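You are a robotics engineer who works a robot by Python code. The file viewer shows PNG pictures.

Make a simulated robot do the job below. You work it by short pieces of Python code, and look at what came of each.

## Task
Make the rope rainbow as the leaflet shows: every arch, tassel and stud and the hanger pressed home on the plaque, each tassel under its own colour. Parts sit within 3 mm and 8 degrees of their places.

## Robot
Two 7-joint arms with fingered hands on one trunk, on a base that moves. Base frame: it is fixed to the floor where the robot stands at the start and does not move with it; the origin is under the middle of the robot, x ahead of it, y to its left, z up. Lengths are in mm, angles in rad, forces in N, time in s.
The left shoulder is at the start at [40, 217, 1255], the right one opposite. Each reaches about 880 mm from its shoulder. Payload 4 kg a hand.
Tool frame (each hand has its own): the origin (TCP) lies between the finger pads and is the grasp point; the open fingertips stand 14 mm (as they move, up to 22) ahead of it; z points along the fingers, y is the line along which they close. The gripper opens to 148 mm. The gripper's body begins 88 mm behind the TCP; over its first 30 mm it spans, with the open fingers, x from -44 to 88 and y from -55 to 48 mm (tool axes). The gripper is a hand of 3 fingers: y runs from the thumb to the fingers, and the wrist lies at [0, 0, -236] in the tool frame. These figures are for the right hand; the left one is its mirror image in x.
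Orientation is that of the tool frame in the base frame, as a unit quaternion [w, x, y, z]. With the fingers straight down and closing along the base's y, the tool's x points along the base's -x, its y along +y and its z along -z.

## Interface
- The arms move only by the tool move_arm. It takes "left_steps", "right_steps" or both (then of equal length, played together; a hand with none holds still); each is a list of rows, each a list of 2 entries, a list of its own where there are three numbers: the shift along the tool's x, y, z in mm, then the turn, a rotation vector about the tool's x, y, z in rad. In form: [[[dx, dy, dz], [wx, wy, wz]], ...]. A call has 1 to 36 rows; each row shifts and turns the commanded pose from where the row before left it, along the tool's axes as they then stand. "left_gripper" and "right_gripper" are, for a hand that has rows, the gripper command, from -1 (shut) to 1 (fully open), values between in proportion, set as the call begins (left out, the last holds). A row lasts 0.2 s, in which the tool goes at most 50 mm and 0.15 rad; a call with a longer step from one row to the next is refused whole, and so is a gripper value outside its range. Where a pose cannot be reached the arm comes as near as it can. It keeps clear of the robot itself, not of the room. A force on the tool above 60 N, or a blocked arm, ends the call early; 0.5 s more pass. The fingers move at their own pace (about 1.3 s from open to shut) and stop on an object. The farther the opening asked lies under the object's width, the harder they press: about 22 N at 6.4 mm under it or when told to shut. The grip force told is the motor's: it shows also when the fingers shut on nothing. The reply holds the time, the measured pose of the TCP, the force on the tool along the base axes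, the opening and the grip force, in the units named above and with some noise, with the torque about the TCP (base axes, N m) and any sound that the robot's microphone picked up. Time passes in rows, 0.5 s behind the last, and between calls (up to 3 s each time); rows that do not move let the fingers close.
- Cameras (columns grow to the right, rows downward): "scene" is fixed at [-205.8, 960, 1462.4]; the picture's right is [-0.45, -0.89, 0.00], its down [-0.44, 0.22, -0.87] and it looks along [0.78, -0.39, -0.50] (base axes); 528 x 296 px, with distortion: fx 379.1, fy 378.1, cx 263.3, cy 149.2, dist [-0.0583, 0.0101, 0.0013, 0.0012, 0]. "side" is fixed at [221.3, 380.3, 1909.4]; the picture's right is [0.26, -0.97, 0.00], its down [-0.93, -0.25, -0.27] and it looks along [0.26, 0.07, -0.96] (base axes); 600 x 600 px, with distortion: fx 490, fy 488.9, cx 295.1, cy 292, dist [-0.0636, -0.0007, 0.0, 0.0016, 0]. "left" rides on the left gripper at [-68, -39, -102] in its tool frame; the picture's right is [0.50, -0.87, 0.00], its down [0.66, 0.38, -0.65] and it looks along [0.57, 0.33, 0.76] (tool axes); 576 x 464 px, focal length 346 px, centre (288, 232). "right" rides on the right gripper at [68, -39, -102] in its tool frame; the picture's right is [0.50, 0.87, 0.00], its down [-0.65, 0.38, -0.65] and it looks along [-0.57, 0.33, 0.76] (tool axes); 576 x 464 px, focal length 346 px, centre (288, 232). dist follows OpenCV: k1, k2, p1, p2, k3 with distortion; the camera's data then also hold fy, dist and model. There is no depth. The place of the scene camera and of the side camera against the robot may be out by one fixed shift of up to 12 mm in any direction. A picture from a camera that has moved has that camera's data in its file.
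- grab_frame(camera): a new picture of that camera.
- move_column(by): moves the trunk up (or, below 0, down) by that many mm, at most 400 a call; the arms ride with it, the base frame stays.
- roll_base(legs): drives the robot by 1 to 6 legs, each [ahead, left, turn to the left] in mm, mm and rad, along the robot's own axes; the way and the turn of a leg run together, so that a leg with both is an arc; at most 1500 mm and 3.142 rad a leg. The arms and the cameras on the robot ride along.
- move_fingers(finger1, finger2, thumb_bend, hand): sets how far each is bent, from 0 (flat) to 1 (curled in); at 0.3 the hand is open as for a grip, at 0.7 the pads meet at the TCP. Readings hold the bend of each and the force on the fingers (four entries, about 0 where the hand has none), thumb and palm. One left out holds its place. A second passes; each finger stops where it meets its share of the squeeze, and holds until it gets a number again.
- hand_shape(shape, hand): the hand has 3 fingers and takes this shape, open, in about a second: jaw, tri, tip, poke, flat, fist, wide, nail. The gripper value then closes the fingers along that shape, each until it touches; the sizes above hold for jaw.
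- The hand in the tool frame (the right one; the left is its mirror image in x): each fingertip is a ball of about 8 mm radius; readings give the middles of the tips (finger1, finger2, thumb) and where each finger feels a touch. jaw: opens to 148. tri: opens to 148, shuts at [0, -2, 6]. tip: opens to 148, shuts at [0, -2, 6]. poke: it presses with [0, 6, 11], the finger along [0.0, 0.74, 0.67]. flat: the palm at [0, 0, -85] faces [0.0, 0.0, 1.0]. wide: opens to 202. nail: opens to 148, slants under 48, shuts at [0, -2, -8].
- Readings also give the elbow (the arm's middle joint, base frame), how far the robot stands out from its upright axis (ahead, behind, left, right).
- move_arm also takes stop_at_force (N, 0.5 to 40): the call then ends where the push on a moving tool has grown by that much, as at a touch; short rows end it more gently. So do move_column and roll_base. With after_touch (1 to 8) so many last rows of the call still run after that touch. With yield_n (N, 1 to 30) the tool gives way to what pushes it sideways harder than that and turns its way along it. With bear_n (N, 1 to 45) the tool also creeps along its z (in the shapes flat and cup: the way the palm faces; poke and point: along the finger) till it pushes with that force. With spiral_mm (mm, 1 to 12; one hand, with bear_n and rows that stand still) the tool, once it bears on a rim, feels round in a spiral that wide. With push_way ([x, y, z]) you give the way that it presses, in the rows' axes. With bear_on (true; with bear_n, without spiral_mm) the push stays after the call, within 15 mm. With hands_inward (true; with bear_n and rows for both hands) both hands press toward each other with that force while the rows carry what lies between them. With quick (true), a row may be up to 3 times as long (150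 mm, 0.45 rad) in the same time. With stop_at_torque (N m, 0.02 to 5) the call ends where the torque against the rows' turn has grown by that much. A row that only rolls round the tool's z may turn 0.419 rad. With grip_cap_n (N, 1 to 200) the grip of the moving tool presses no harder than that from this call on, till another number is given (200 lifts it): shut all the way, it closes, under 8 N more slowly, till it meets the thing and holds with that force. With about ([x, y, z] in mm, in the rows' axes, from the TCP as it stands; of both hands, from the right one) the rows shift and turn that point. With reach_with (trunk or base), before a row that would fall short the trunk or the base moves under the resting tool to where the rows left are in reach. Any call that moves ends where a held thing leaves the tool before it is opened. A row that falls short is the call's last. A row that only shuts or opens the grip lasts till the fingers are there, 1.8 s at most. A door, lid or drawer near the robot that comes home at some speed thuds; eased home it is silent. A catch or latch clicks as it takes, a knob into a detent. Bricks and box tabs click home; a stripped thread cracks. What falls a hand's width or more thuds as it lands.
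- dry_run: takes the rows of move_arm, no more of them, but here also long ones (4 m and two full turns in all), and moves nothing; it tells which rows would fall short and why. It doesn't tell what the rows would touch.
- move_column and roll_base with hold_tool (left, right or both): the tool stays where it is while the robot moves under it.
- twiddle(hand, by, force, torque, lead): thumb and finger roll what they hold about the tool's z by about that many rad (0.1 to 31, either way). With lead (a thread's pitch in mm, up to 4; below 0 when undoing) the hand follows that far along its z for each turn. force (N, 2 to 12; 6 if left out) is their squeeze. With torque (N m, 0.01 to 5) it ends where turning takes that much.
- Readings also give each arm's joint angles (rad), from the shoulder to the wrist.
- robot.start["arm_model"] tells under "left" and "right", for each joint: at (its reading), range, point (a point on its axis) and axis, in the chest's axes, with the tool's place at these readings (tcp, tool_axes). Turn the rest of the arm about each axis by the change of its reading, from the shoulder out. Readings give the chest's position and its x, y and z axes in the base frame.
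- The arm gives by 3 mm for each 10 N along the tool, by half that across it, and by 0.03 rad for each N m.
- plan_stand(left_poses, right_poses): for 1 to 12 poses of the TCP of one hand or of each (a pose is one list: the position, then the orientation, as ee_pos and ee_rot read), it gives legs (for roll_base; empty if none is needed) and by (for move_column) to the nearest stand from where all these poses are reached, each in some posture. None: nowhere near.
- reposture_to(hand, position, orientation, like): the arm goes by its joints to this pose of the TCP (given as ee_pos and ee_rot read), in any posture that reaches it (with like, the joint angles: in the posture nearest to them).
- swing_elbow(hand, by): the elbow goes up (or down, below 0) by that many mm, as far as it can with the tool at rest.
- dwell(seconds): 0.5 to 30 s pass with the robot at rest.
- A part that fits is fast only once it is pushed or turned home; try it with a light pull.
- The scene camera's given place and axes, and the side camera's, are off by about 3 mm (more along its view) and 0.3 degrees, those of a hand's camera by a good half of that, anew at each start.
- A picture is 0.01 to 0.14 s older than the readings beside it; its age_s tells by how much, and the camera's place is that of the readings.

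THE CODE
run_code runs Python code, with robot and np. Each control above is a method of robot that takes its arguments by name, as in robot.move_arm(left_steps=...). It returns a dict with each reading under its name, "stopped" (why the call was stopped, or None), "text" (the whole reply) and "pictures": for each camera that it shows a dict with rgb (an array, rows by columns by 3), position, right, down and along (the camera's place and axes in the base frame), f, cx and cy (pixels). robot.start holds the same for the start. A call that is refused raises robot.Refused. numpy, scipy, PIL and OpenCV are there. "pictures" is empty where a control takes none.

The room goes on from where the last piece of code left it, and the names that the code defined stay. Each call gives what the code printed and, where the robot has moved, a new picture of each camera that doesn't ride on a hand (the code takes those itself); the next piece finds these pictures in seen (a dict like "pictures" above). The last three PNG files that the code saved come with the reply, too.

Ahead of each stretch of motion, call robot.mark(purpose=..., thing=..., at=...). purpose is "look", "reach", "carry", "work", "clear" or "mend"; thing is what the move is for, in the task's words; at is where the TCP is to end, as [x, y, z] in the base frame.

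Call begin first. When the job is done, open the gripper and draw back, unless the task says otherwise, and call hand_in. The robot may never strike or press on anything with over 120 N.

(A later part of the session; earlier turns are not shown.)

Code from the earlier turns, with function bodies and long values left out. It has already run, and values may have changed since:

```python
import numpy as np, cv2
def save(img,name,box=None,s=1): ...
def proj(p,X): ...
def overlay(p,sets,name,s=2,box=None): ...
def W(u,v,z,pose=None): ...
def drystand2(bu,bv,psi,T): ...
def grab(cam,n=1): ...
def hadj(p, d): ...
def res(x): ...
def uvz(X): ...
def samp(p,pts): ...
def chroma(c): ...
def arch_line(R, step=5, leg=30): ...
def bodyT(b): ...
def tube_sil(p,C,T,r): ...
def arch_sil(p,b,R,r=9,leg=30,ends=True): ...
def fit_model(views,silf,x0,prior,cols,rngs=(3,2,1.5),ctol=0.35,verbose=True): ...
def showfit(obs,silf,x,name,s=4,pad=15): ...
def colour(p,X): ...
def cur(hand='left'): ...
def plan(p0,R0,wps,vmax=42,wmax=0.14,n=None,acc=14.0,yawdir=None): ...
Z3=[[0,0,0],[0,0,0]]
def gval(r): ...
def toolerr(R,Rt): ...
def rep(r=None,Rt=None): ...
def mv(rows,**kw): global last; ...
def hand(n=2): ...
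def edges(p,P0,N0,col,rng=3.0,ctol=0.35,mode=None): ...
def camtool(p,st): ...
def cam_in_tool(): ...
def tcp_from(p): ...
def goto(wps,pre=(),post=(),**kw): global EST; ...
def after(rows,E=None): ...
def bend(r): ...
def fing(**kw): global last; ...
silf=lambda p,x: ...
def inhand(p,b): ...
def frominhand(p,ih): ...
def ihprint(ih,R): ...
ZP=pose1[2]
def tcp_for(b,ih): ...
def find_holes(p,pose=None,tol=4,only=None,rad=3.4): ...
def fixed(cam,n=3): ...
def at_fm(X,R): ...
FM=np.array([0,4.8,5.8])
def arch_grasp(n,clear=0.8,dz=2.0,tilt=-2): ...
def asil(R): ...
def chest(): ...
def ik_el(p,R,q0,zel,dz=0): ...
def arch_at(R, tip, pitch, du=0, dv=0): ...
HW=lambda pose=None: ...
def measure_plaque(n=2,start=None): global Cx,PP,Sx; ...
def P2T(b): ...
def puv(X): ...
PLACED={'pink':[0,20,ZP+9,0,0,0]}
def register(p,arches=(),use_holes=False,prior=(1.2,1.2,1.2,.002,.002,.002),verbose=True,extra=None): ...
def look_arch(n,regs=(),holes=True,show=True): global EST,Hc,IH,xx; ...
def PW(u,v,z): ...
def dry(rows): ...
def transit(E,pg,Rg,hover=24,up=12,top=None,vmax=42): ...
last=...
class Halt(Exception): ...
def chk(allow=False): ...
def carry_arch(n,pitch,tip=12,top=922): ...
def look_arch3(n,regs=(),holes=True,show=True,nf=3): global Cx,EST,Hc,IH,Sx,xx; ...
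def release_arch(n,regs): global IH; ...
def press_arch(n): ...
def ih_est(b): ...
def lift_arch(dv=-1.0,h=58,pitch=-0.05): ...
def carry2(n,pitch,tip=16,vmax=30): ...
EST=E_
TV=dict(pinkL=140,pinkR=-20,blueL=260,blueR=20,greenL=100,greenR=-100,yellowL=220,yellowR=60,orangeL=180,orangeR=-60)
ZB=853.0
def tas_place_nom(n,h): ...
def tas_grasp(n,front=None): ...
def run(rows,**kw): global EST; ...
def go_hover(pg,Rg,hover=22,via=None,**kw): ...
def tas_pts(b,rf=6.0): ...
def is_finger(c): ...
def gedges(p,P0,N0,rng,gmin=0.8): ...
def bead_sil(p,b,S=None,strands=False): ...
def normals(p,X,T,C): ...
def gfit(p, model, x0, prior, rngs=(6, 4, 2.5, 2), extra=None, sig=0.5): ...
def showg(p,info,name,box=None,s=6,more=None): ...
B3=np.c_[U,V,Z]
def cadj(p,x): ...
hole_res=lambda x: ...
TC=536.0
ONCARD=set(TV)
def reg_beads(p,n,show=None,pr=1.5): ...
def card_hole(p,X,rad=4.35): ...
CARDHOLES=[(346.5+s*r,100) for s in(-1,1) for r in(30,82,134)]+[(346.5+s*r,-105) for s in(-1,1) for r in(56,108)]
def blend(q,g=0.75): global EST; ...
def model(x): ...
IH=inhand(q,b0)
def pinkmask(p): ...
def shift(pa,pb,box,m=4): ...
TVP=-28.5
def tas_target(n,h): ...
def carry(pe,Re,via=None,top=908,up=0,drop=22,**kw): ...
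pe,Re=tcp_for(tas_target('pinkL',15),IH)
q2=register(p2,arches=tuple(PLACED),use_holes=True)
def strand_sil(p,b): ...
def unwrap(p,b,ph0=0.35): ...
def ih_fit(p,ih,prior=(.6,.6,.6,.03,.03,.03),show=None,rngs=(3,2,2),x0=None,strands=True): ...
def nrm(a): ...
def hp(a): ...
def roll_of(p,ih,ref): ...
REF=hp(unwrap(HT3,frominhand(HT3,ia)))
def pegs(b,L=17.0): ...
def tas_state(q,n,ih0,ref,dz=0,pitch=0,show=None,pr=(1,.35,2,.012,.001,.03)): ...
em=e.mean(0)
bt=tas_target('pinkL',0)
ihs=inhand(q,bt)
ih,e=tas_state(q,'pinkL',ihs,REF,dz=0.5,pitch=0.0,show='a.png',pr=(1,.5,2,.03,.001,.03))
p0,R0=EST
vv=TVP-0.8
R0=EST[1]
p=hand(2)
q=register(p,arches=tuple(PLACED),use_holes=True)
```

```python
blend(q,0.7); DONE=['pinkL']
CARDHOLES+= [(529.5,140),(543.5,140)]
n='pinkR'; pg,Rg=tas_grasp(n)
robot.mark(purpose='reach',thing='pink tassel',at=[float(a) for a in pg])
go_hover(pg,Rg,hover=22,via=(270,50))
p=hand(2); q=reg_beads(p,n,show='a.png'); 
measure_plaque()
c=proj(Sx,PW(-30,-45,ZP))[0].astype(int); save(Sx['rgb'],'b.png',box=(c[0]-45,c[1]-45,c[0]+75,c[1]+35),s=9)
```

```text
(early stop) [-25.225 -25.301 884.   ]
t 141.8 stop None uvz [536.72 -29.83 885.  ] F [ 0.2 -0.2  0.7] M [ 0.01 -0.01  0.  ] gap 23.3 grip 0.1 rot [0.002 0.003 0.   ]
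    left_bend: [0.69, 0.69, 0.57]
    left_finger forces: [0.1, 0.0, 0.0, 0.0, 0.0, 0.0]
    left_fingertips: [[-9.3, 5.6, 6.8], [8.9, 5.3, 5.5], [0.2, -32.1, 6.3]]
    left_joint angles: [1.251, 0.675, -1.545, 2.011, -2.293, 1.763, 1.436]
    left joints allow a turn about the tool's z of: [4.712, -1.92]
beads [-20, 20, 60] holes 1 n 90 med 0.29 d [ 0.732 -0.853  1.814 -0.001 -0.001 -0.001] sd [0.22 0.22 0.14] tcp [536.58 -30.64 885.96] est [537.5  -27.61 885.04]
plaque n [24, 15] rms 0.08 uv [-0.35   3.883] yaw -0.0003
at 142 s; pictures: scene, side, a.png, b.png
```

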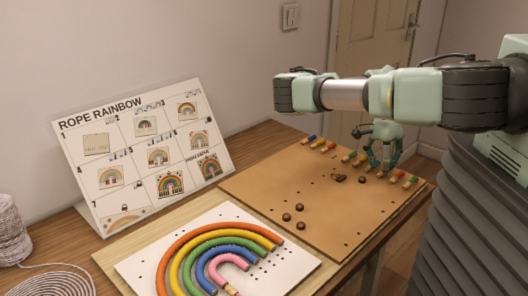

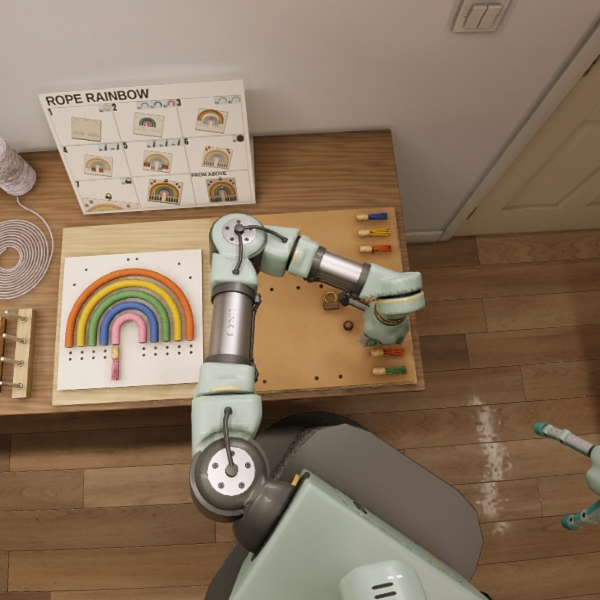

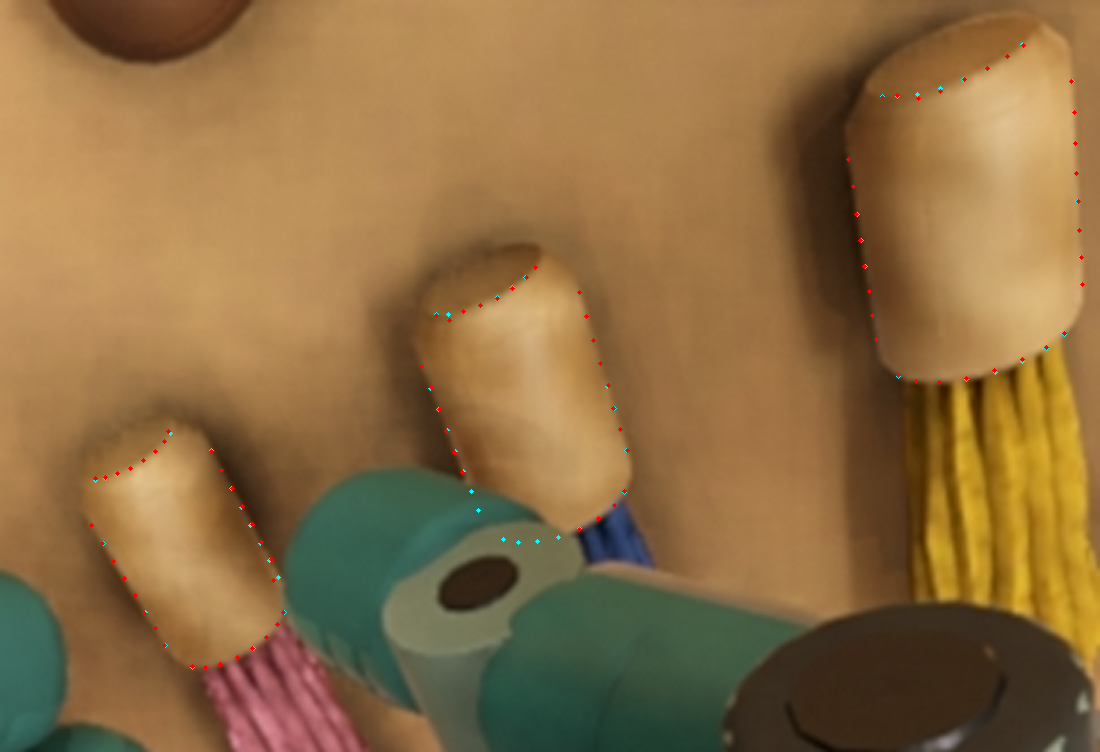

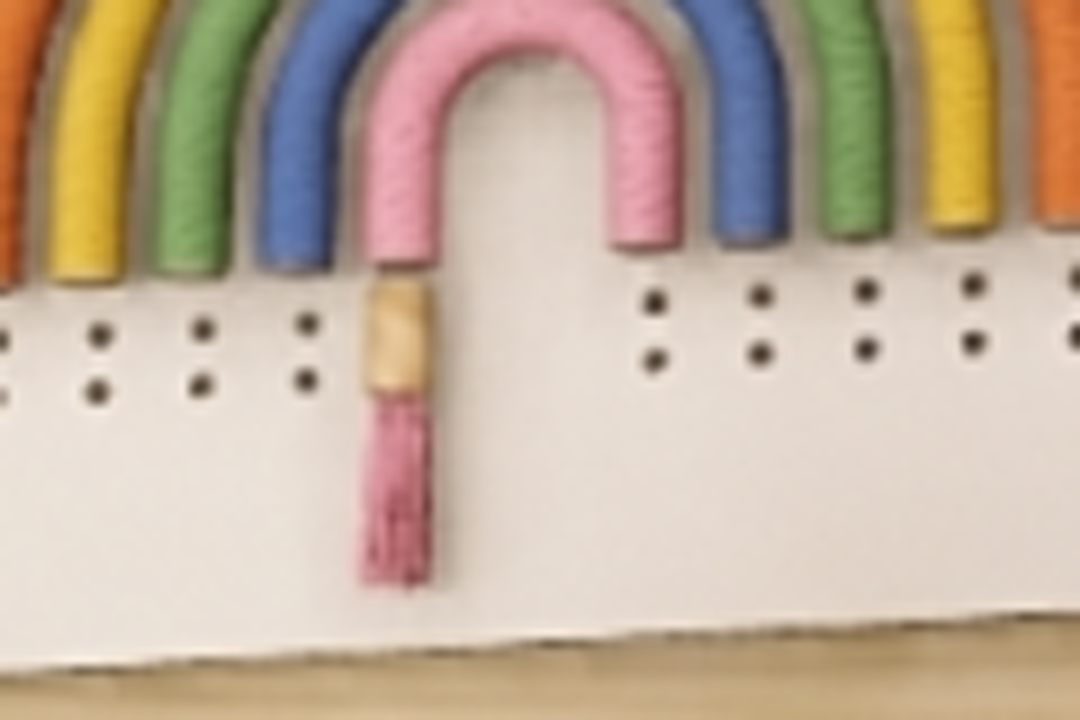

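```python
def down_tas(n,q):
    blend(q,0.9); goto([(pg,Rg)],n=4,stop_at_force=4); chk()
    p=hand(2); q=reg_beads(p,n); blend(q,0.9); d=EST[1].T@(W(TC,TV[n],ZB)-tcp_from(q)[0]); print('bead in tool',d.round(2)); return q,d
def close_tas(n,cap=6,rows=3):
    global IH,REF,HG
    run([Z3]*rows,left_gripper=-1,grip_cap_n=cap); rep()
    ONCARD.discard(n); p=hand(3); q=reg_beads(p,n); blend(q,0.9); HG=q
    IH=ih_fit(q,inhand(q,[TC,TV[n],ZB,0,0,np.pi/2]),prior=(1,.5,.2,.005,.001,.04),show='a.png',rngs=(5,3,2,2))
    REF=hp(unwrap(q,frominhand(q,IH))); print('IH',IH[0].round(2),frominhand(q,IH).round(3))
    return q
q,d=down_tas(n,q); HPRE=q
if abs(d[1]+12)<1.5 and abs(d[0]+2)<1.5 and d[2]<10: q=close_tas(n)
```

```text
beads [-20, 20, 60] holes 0 n 66 med 0.95 d [ 0.076 -1.875  2.172  0.001  0.001  0.   ] sd [0.21 0.27 0.19] tcp [536.6  -30.03 865.  ] est [537.5  -30.68 863.26]
bead in tool [ -0.63 -11.56  10.53]
at 143 s; pictures: scene, side
```

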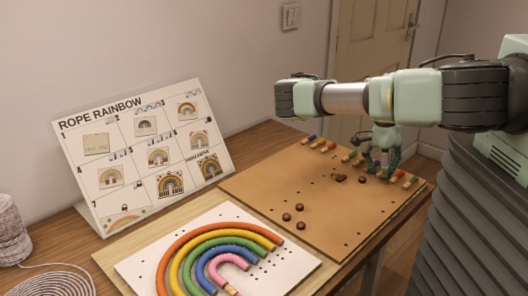

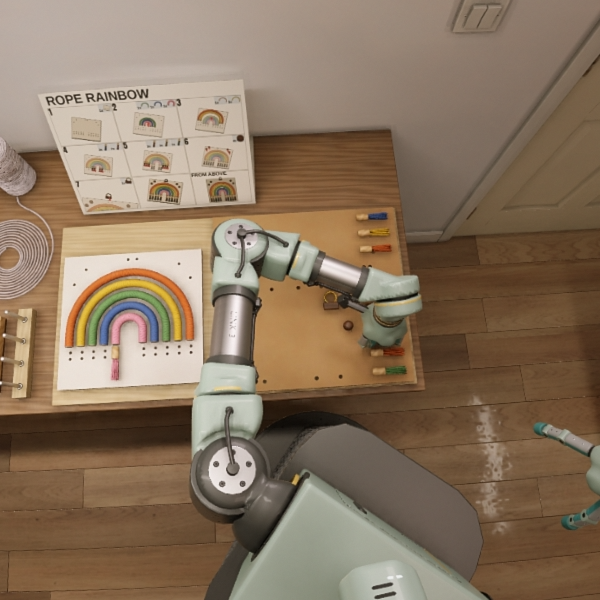

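```python
rep(); p=hand(3); q=reg_beads(p,n,show='a.png'); save(p['rgb'],'b.png',s=2)
for v in (-20,20,60):
    x,sd,info=gfit(q,lambda x:(q,)+tuple(bead_sil(q,x)),[TC,v,ZB,0,0,np.pi/2],[1,1,.2,.001,.01,.08]); print(v,x.round(2),info['n'],info['med'])
```

```text
t 143.2 stop None uvz [537.96 -29.62 863.  ] F [0.1 0.7 2.4] M [ 0.05 -0.03  0.  ] gap 23.1 grip 0.7 
    left_bend: [0.69, 0.69, 0.57]
    left_finger forces: [0.1, 0.0, 0.0, 0.0, 1.8, 0.1]
    left_fingertips: [[-9.3, 5.6, 6.8], [8.9, 5.3, 5.5], [0.2, -32.1, 6.3]]
    left_touch: [-, -, [0.0, -35.4, 15.4]]
    left_joint angles: [1.211, 0.665, -1.56, 1.977, -2.321, 1.726, 1.431]
    left joints allow a turn about the tool's z of: [4.712, -1.92]
beads [-20, 20, 60] holes 0 n 66 med 0.92 d [ 0.09  -1.858  2.15   0.001  0.001  0.   ] sd [0.21 0.27 0.18] tcp [536.64 -30.02 864.99] est [536.69 -30.1  864.83]
-20 [535.94 -19.85 853.16  -0.    -0.01   1.58] 29 0.71
20 [535.91  20.54 853.05  -0.    -0.     1.56] 19 0.32
60 [535.95  59.93 853.06  -0.    -0.01   1.57] 18 0.27
at 143 s; pictures: a.png, b.png
```

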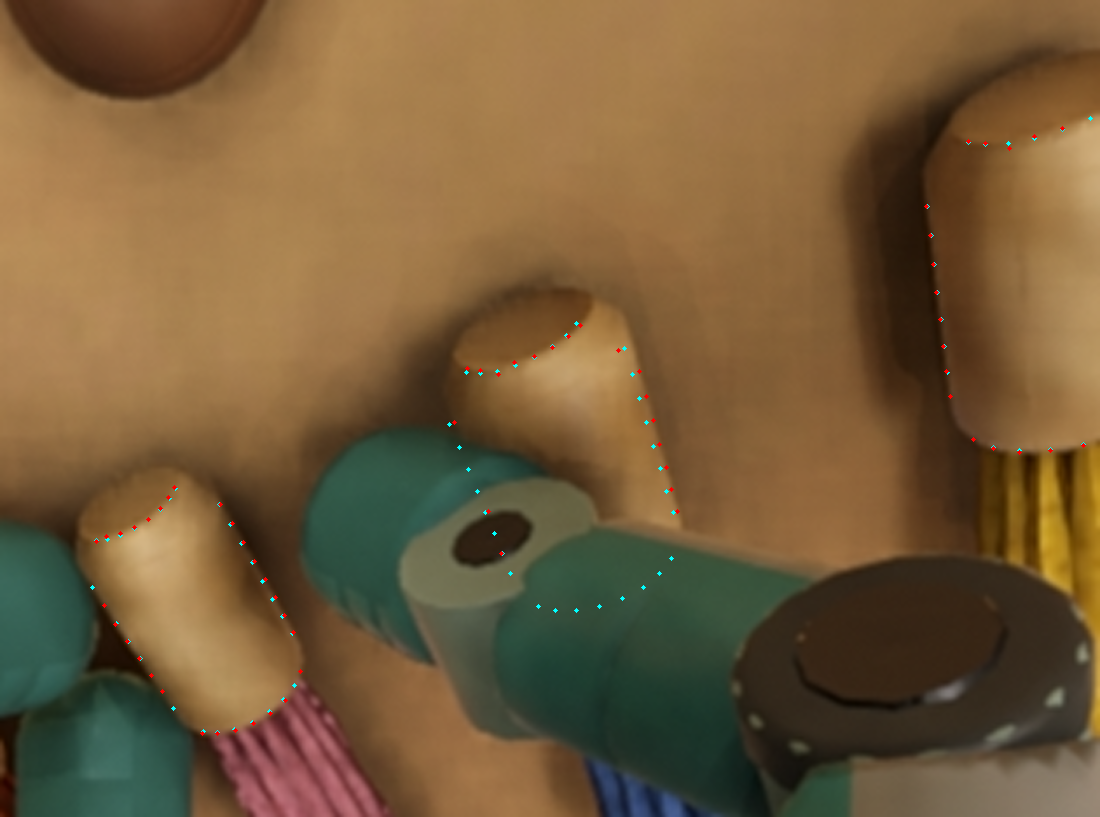

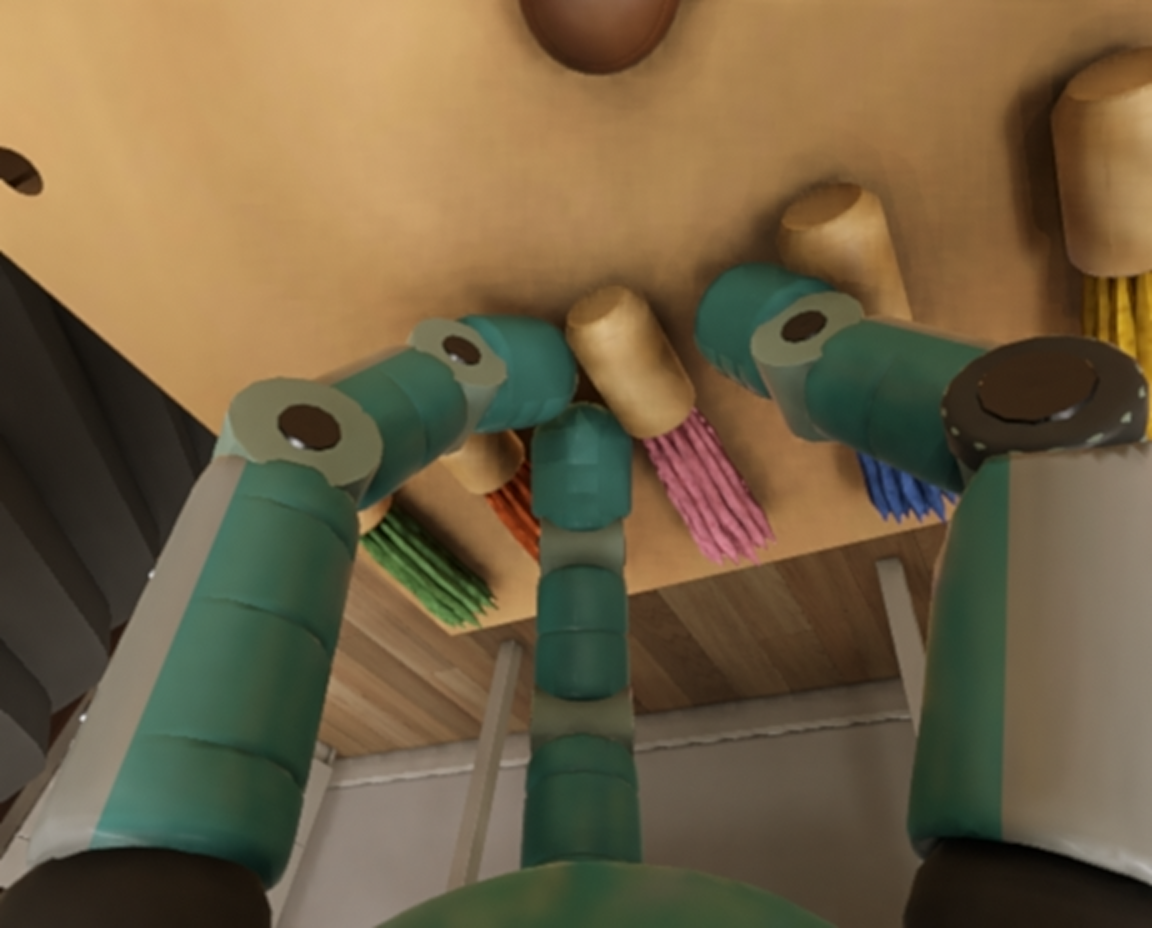

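```python
q=close_tas(n,cap=6)
robot.mark(purpose='carry',thing='pink tassel',at=[float(a) for a in tcp_for(tas_target(n,0),IH)[0]])
if last['left_finger forces'][4]>2:
    goto([(EST[0]+[0,0,14],EST[1])],n=4); rep()
    p=hand(2); ih=ih_fit(p,IH,prior=(1,.35,2,.012,.001,.03),show='b.png'); print(ih[0].round(2),roll_of(p,ih,REF))
```

```text
t 144.2 stop None uvz [537.17 -29.14 860.6 ] F [-0.9 -0.8 -0.2] M [-0.01  0.01  0.01] gap 16.1 grip 6.2 
    left_mean force: [0.15, -0.08, 0.92]
    left_bend: [0.7, 0.7, 0.59]
    left_finger forces: [0.1, 0.0, 0.0, 0.0, 4.9, 0.1]
    left_fingertips: [[-6.8, 2.2, 6.2], [5.6, 2.0, 6.9], [-0.1, -26.2, 4.8]]
    left_touch: [-, -, [-0.1, -20.0, 6.5]]
    left_joint angles: [1.21, 0.665, -1.56, 1.976, -2.321, 1.726, 1.431]
    left joints allow a turn about the tool's z of: [4.712, -1.92]
beads [20, 60] holes 0 n 39 med 1.17 d [-2.168 -1.223  4.381  0.001  0.    -0.   ] sd [0.26 0.26 0.32] tcp [536.02 -30.68 865.5 ] est [536.69 -30.1  864.83]
ih d [ 0.237 -0.039  0.057 -0.002 -0.     0.001] sd [0.122 0.149 0.192 0.005 0.001 0.004] 32 1.61
IH [  0.01 -12.51  10.84] [536.039 -19.763 853.057  -0.002  -0.002   1.572]
t 145.4 stop None uvz [538.73 -28.61 875.  ] F [-0.2 -0.3 -0.3] M [-0.01 -0.01  0.01] gap 15.9 grip 6.0 
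    left_bend: [0.7, 0.7, 0.6]
    left_finger forces: [0.0, 0.0, 0.1, 0.0, 4.8, 0.1]
    left_fingertips: [[-6.8, 2.2, 6.2], [5.6, 2.0, 6.9], [-0.1, -26.2, 4.8]]
    left_touch: [-, -, [0.4, -18.9, 5.4]]
    left_joint angles: [1.234, 0.668, -1.55, 1.995, -2.306, 1.749, 1.433]
    left joints allow a turn about the tool's z of: [4.712, -1.92]
ih d [ 0.377  0.195  0.961 -0.013 -0.     0.001] sd [0.164 0.289 0.416 0.009 0.001 0.004] 36 0.84
[ -0.19 -12.75   9.84] (np.float64(0.04363323129985824), np.float64(0.94))
at 145 s; pictures: scene, side, a.png, b.png
```

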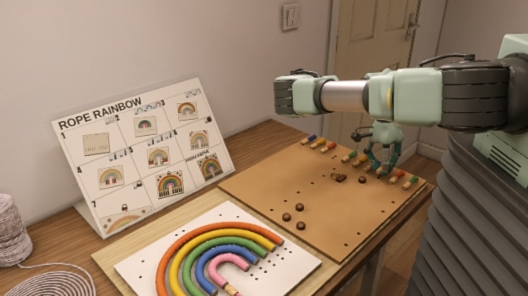

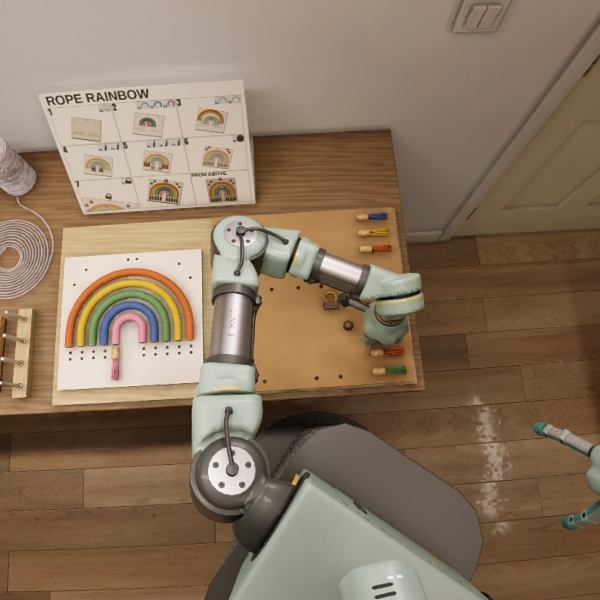

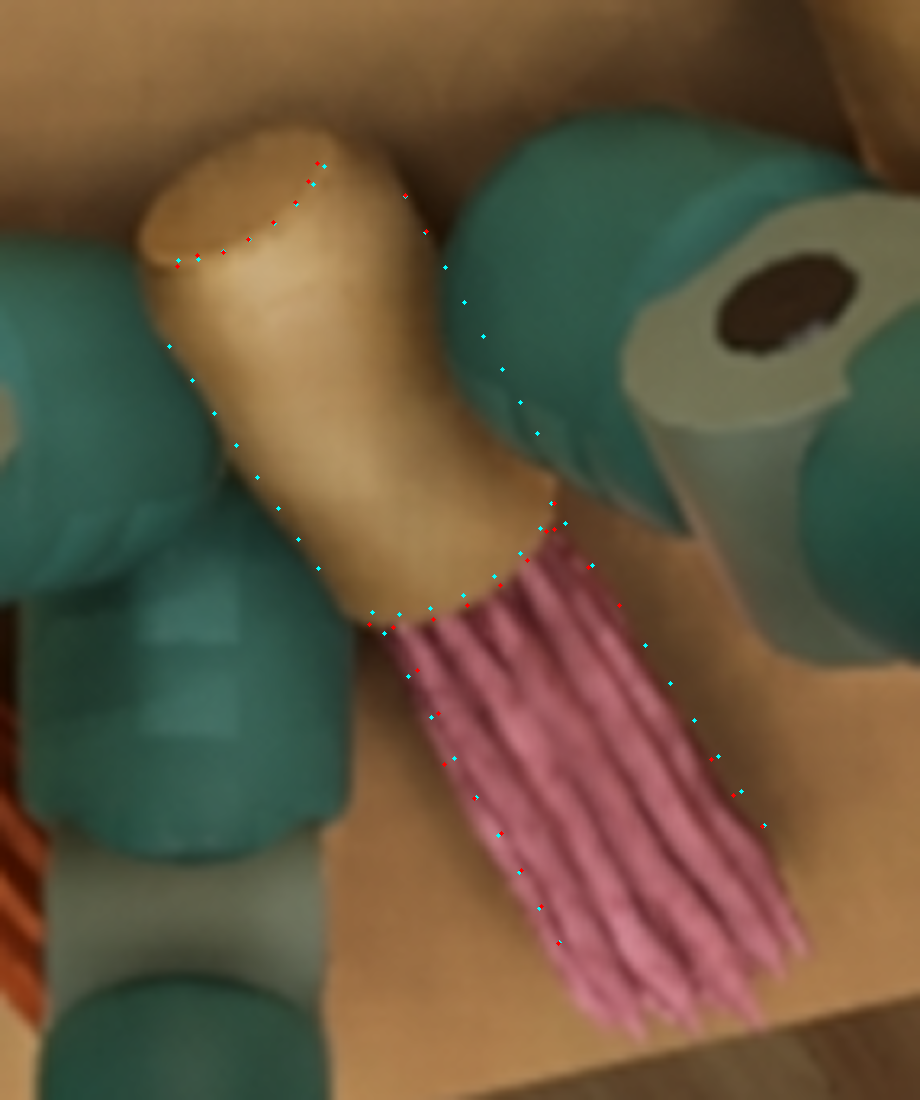

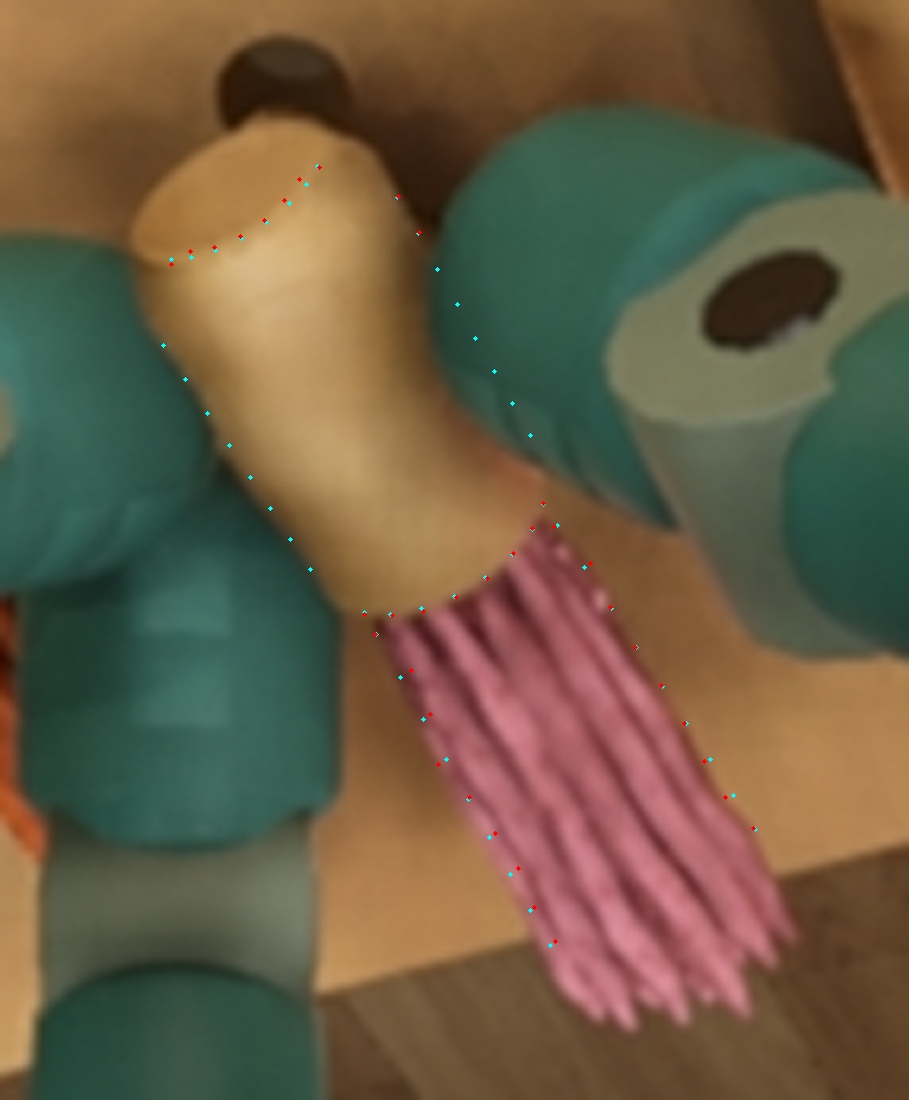

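```python
HL=p
i0=ih_fit(HPRE,inhand(HPRE,[TC,TV[n],ZB,0,0,np.pi/2]),prior=(1,.5,.7,.005,.001,.04),rngs=(3,2,2)); print(i0[0].round(2))
R0_=hp(unwrap(HPRE,frominhand(HPRE,i0)))
i1=ih_fit(HL,(np.array([-0.4,-12.7,9.7]),i0[1]),prior=(1,.35,1,.008,.001,.03),rngs=(3,2,2)); print(i1[0].round(2),roll_of(HL,i1,R0_))
print(shift(HG,HL,(350,250,378,278)),shift(HG,HL,(322,200,348,226)))
```

```text
ih d [ 0.409  0.593  0.876 -0.004  0.    -0.011] sd [0.144 0.234 0.338 0.005 0.001 0.003] 48 0.64
[ -1.22 -11.85   9.61]
ih d [ 0.254  0.287  0.553 -0.009  0.    -0.001] sd [0.146 0.255 0.364 0.007 0.001 0.004] 35 0.53
[ -0.69 -12.88   9.12] (np.float64(0.06981317007977318), np.float64(0.94))
(array([ 0.17, -0.67]), 0.935) (array([ 0.33, -0.33]), 0.944)
at 145 s; pictures: none, as the robot has not moved
```

```python
IH=(i1[0],i0[1]); REF=R0_; CARDHOLES+=[(529.5,TV[n]),(543.5,TV[n])]
EST=[EST[0],Rg]
pe,Re=tcp_for(tas_target(n,16),IH); print(uvz(pe))
carry(pe,Re,via=(290,50),up=8)
p=hand(2); q=register(p,arches=tuple(PLACED),use_holes=True); HT5=q
ih,e=tas_state(q,n,IH,REF,show='a.png',pr=(1,.35,2,.015,.001,.03))
overlay(q,[(HW(),(0,255,0)),(pegs(frominhand(q,ih)),(0,255,255))],'b.png',s=2)
```

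```text
[ 18.121 -25.445 882.952]
rows 15
t 149.6 stop None uvz [ 20.2  -23.21 877.7 ] F [ 0.7 -0.9  0.9] M [-0.02  0.01 -0.02] gap 15.7 grip 6.1 rot [-0.003 -0.004  0.001]
    left_bend: [0.71, 0.7, 0.6]
    left_finger forces: [0.1, 0.0, 0.1, 0.0, 4.7, 0.1]
    left_fingertips: [[-6.8, 2.2, 6.2], [5.6, 2.0, 6.9], [-0.1, -26.2, 4.8]]
    left_touch: [-, -, [-0.3, -19.7, 5.8]]
    left_joint angles: [1.299, 2.103, -1.993, 2.243, -2.358, 1.265, -0.995]
    left joints allow a turn about the tool's z of: [3.316, -4.712]
reg n [61, 34, 41, 18, 3] 6 med 0.48 d [-1.41  0.19 -0.22] [-0.002 -0.001 -0.002] sd [0.16 0.11 0.08] tcp [ 20.03 -23.45 879.7 ] est [ 18.12 -25.44 882.95]
ih d [-0.108 -0.232 -0.327  0.011  0.     0.002] sd [0.174 0.299 0.419 0.01  0.001 0.005] 36 0.64
ih [ -0.46 -12.81   9.46] roll 4.0 0.75 b [ 31.524 -22.861 868.675   0.011   0.063   0.002] peg err [[0.8, 1.95, 3.6], [0.83, 1.95, 3.45]]
at 150 s; pictures: scene, side, a.png, b.png
```

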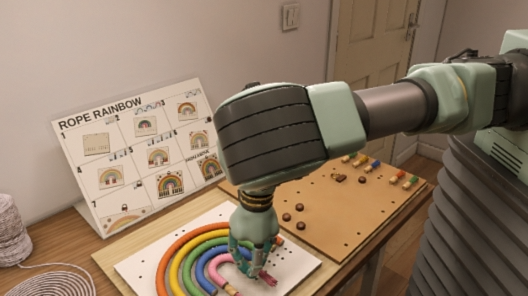

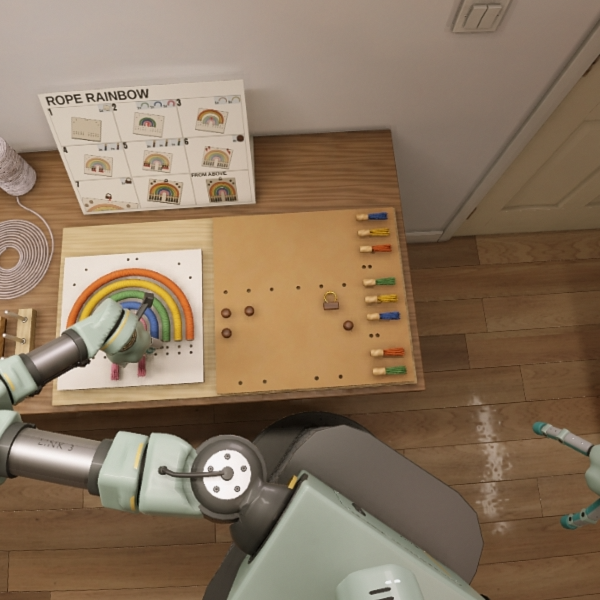

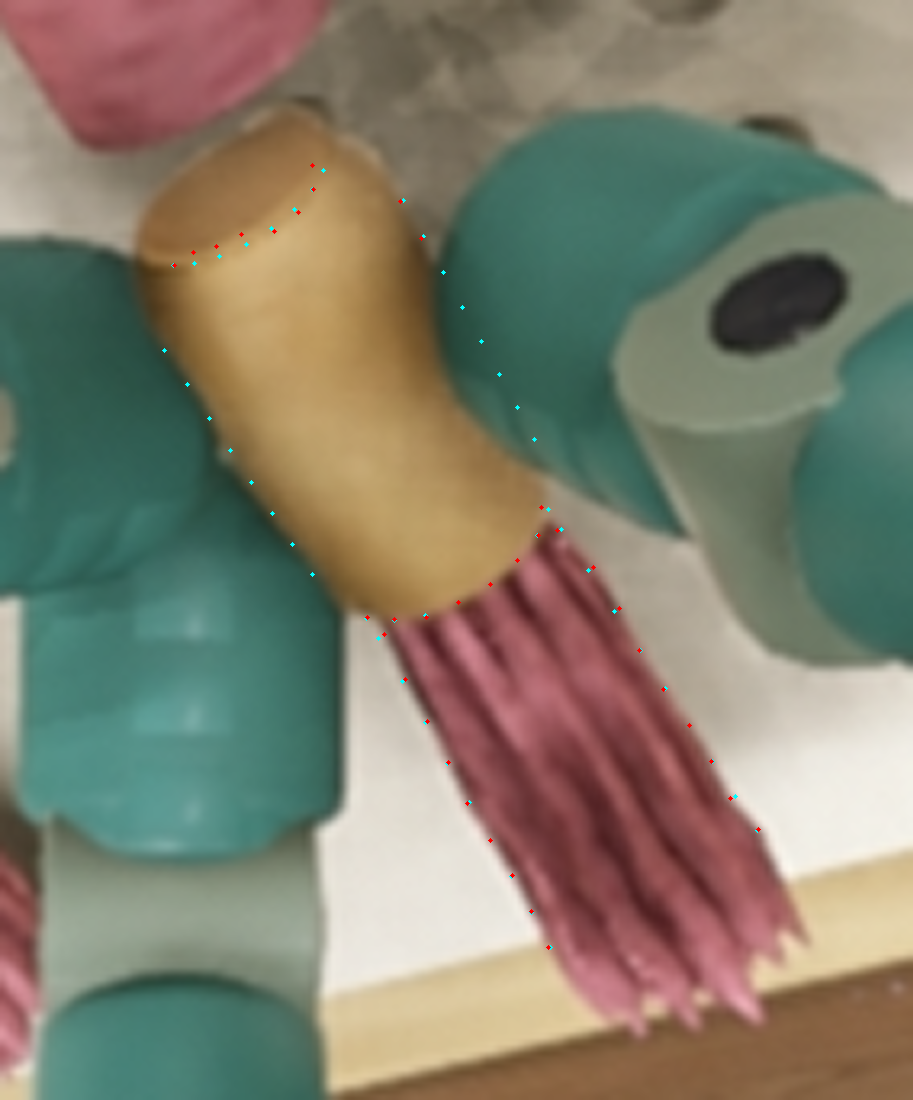

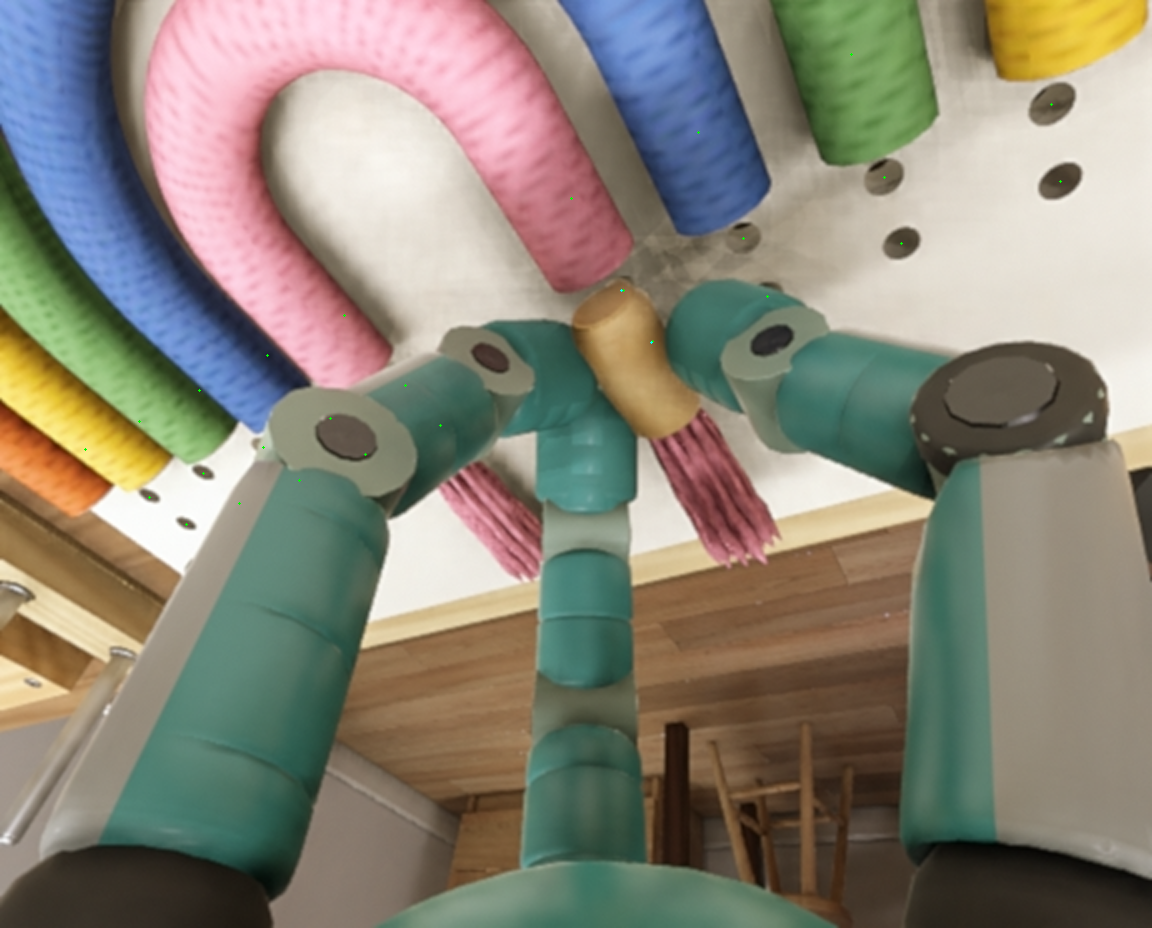

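```python
def meas_tas(n,show=None):
    global q,ih,e
    p=hand(2); q=register(p,arches=tuple(PLACED),use_holes=True)
    ih,e=tas_state(q,n,IH,REF,show=show,pr=(1,.35,2,.015,.001,.03)); blend(q,1.0); return e.mean(0)
def line_up(n,em,z=1.5):
    p0,R0=EST; goto([(p0+B3@[-em[0]*.9,-em[1]*.9,z-em[2]],R0)],n=2); chk(); return meas_tas(n)
def insert(n,em,depth,f=2.5,show='a.png',rows=4):
    p0,R0=EST; c=np.array([-em[0],-em[1],0])*0.8; b=frominhand(q,ih); lean=np.array([-np.sin(b[4])*0.5,0,0])
    goto([(p0+B3@(c+[0,0,-0.4]),R0),(p0+B3@(c+lean*depth+[0,0,-em[2]-depth]),R0)],n=rows,stop_at_force=f); rep()
    return meas_tas(n,show)
blend(q,1.0); em=line_up(n,e.mean(0))
if np.hypot(em[0],em[1])<1.2:
    em=insert(n,em,5.0)
```

```text
reg n [62, 33, 37, 16, 3] 5 med 0.62 d [-0.31  0.52  1.02] [-0.001 -0.002 -0.001] sd [0.16 0.11 0.08] tcp [ 19.37 -25.98 877.5 ] est [ 19.3  -25.21 877.67]
ih d [-0.002  0.    -0.19  -0.004 -0.     0.007] sd [0.173 0.296 0.416 0.011 0.001 0.004] 36 0.78
ih [ -0.69 -12.9    9.31] roll 3.5 0.72 b [ 30.965 -25.165 866.614  -0.005   0.055   0.006] peg err [[0.35, -0.63, 1.43], [0.44, -0.63, 1.5]]
t 152.0 stop None uvz [ 18.43 -27.15 868.7 ] F [-0.1 -1.1  0.5] M [-0.02 -0.03  0.  ] gap 15.7 grip 5.8 
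    left_bend: [0.71, 0.7, 0.6]
    left_finger forces: [0.0, 0.0, 0.1, 0.0, 5.2, 0.0]
    left_fingertips: [[-6.8, 2.2, 6.2], [5.6, 2.0, 6.9], [-0.1, -26.2, 4.8]]
    left_touch: [-, -, [0.1, -20.2, 5.5]]
    left_joint angles: [1.306, 2.094, -2.033, 2.229, -2.37, 1.232, -0.977]
    left joints allow a turn about the tool's z of: [3.316, -4.712]
reg n [52, 29, 28, 15, 3] 4 med 0.55 d [-0.65  0.59  1.39] [-0.001 -0.001 -0.001] sd [0.15 0.1  0.07] tcp [ 17.93 -25.82 870.55] est [ 18.92 -25.48 871.04]
ih d [ 0.484  0.176  0.419 -0.024  0.    -0.003] sd [0.157 0.289 0.408 0.009 0.001 0.004] 36 0.4
ih [ -0.86 -13.3    8.64] roll 2.5 0.73 b [ 30.009 -24.838 860.278  -0.024   0.037  -0.004] peg err [[-0.23, -0.62, -5.04], [-0.28, -0.62, -4.7]]
at 152 s; pictures: scene, side, a.png
```

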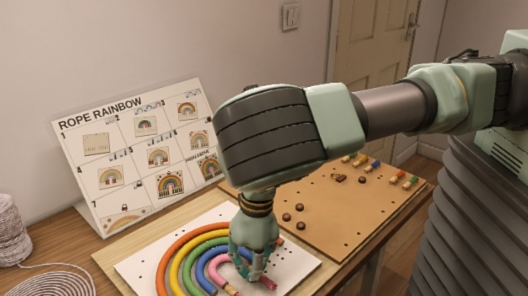

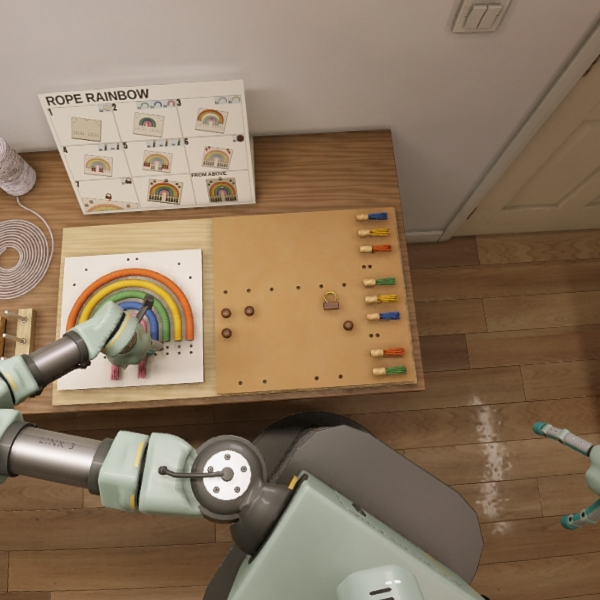

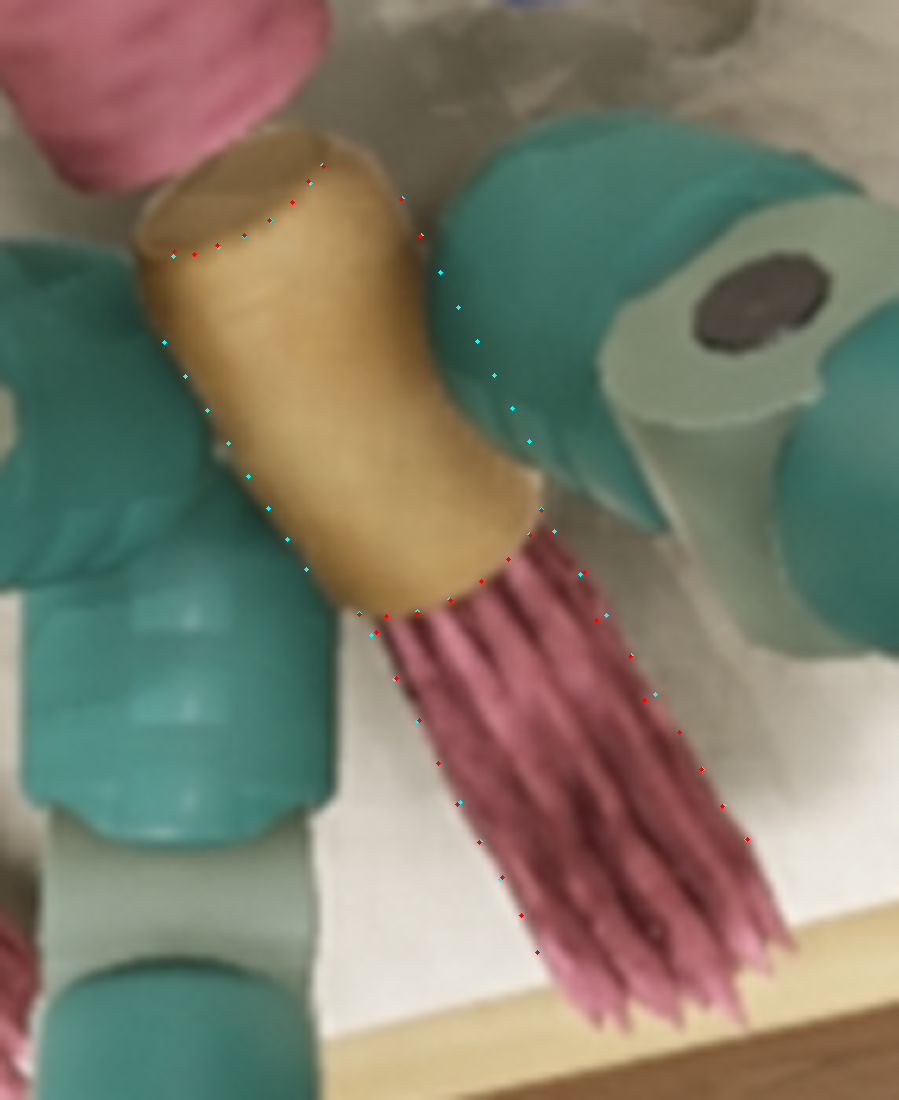

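```python
robot.mark(purpose='work',thing='pink tassel',at=[float(a) for a in EST[0]-[0,0,4]])
p0,R0=EST; goto([(p0+B3@[-0.2,0.3,-7.0],R0)],n=5,stop_at_force=6); rep()
em=meas_tas(n,'a.png')
```

```text
t 153.3 stop None uvz [ 18.63 -25.95 862.8 ] F [-0.1 -1.5  5.4] M [-0.01 -0.12 -0.02] gap 15.8 grip 6.5 
    left_bend: [0.71, 0.7, 0.59]
    left_finger forces: [0.0, 0.0, 0.0, 0.1, 9.6, 0.0]
    left_fingertips: [[-6.8, 2.2, 6.2], [5.6, 2.0, 6.9], [-0.1, -26.2, 4.8]]
    left_touch: [-, -, [-0.2, -23.2, 9.8]]
    left_joint angles: [1.312, 2.084, -2.058, 2.217, -2.375, 1.213, -0.963]
    left joints allow a turn about the tool's z of: [3.316, -4.712]
reg n [46, 28, 25, 12, 3] 3 med 0.52 d [-1.27  0.09  0.46] [-0.001 -0.001 -0.002] sd [0.14 0.1  0.08] tcp [ 17.89 -25.84 864.84] est [ 17.73 -25.52 863.55]
ih d [ 0.34  -0.191  0.785  0.007 -0.    -0.007] sd [0.167 0.294 0.409 0.009 0.001 0.004] 36 0.49
ih [ -0.5  -13.11   8.29] roll 1.5 0.73 b [ 29.82  -25.213 854.933   0.006   0.019  -0.006] peg err [[-0.11, -0.49, -10.2], [-0.19, -0.49, -10.28]]
at 153 s; pictures: scene, side, a.png
```

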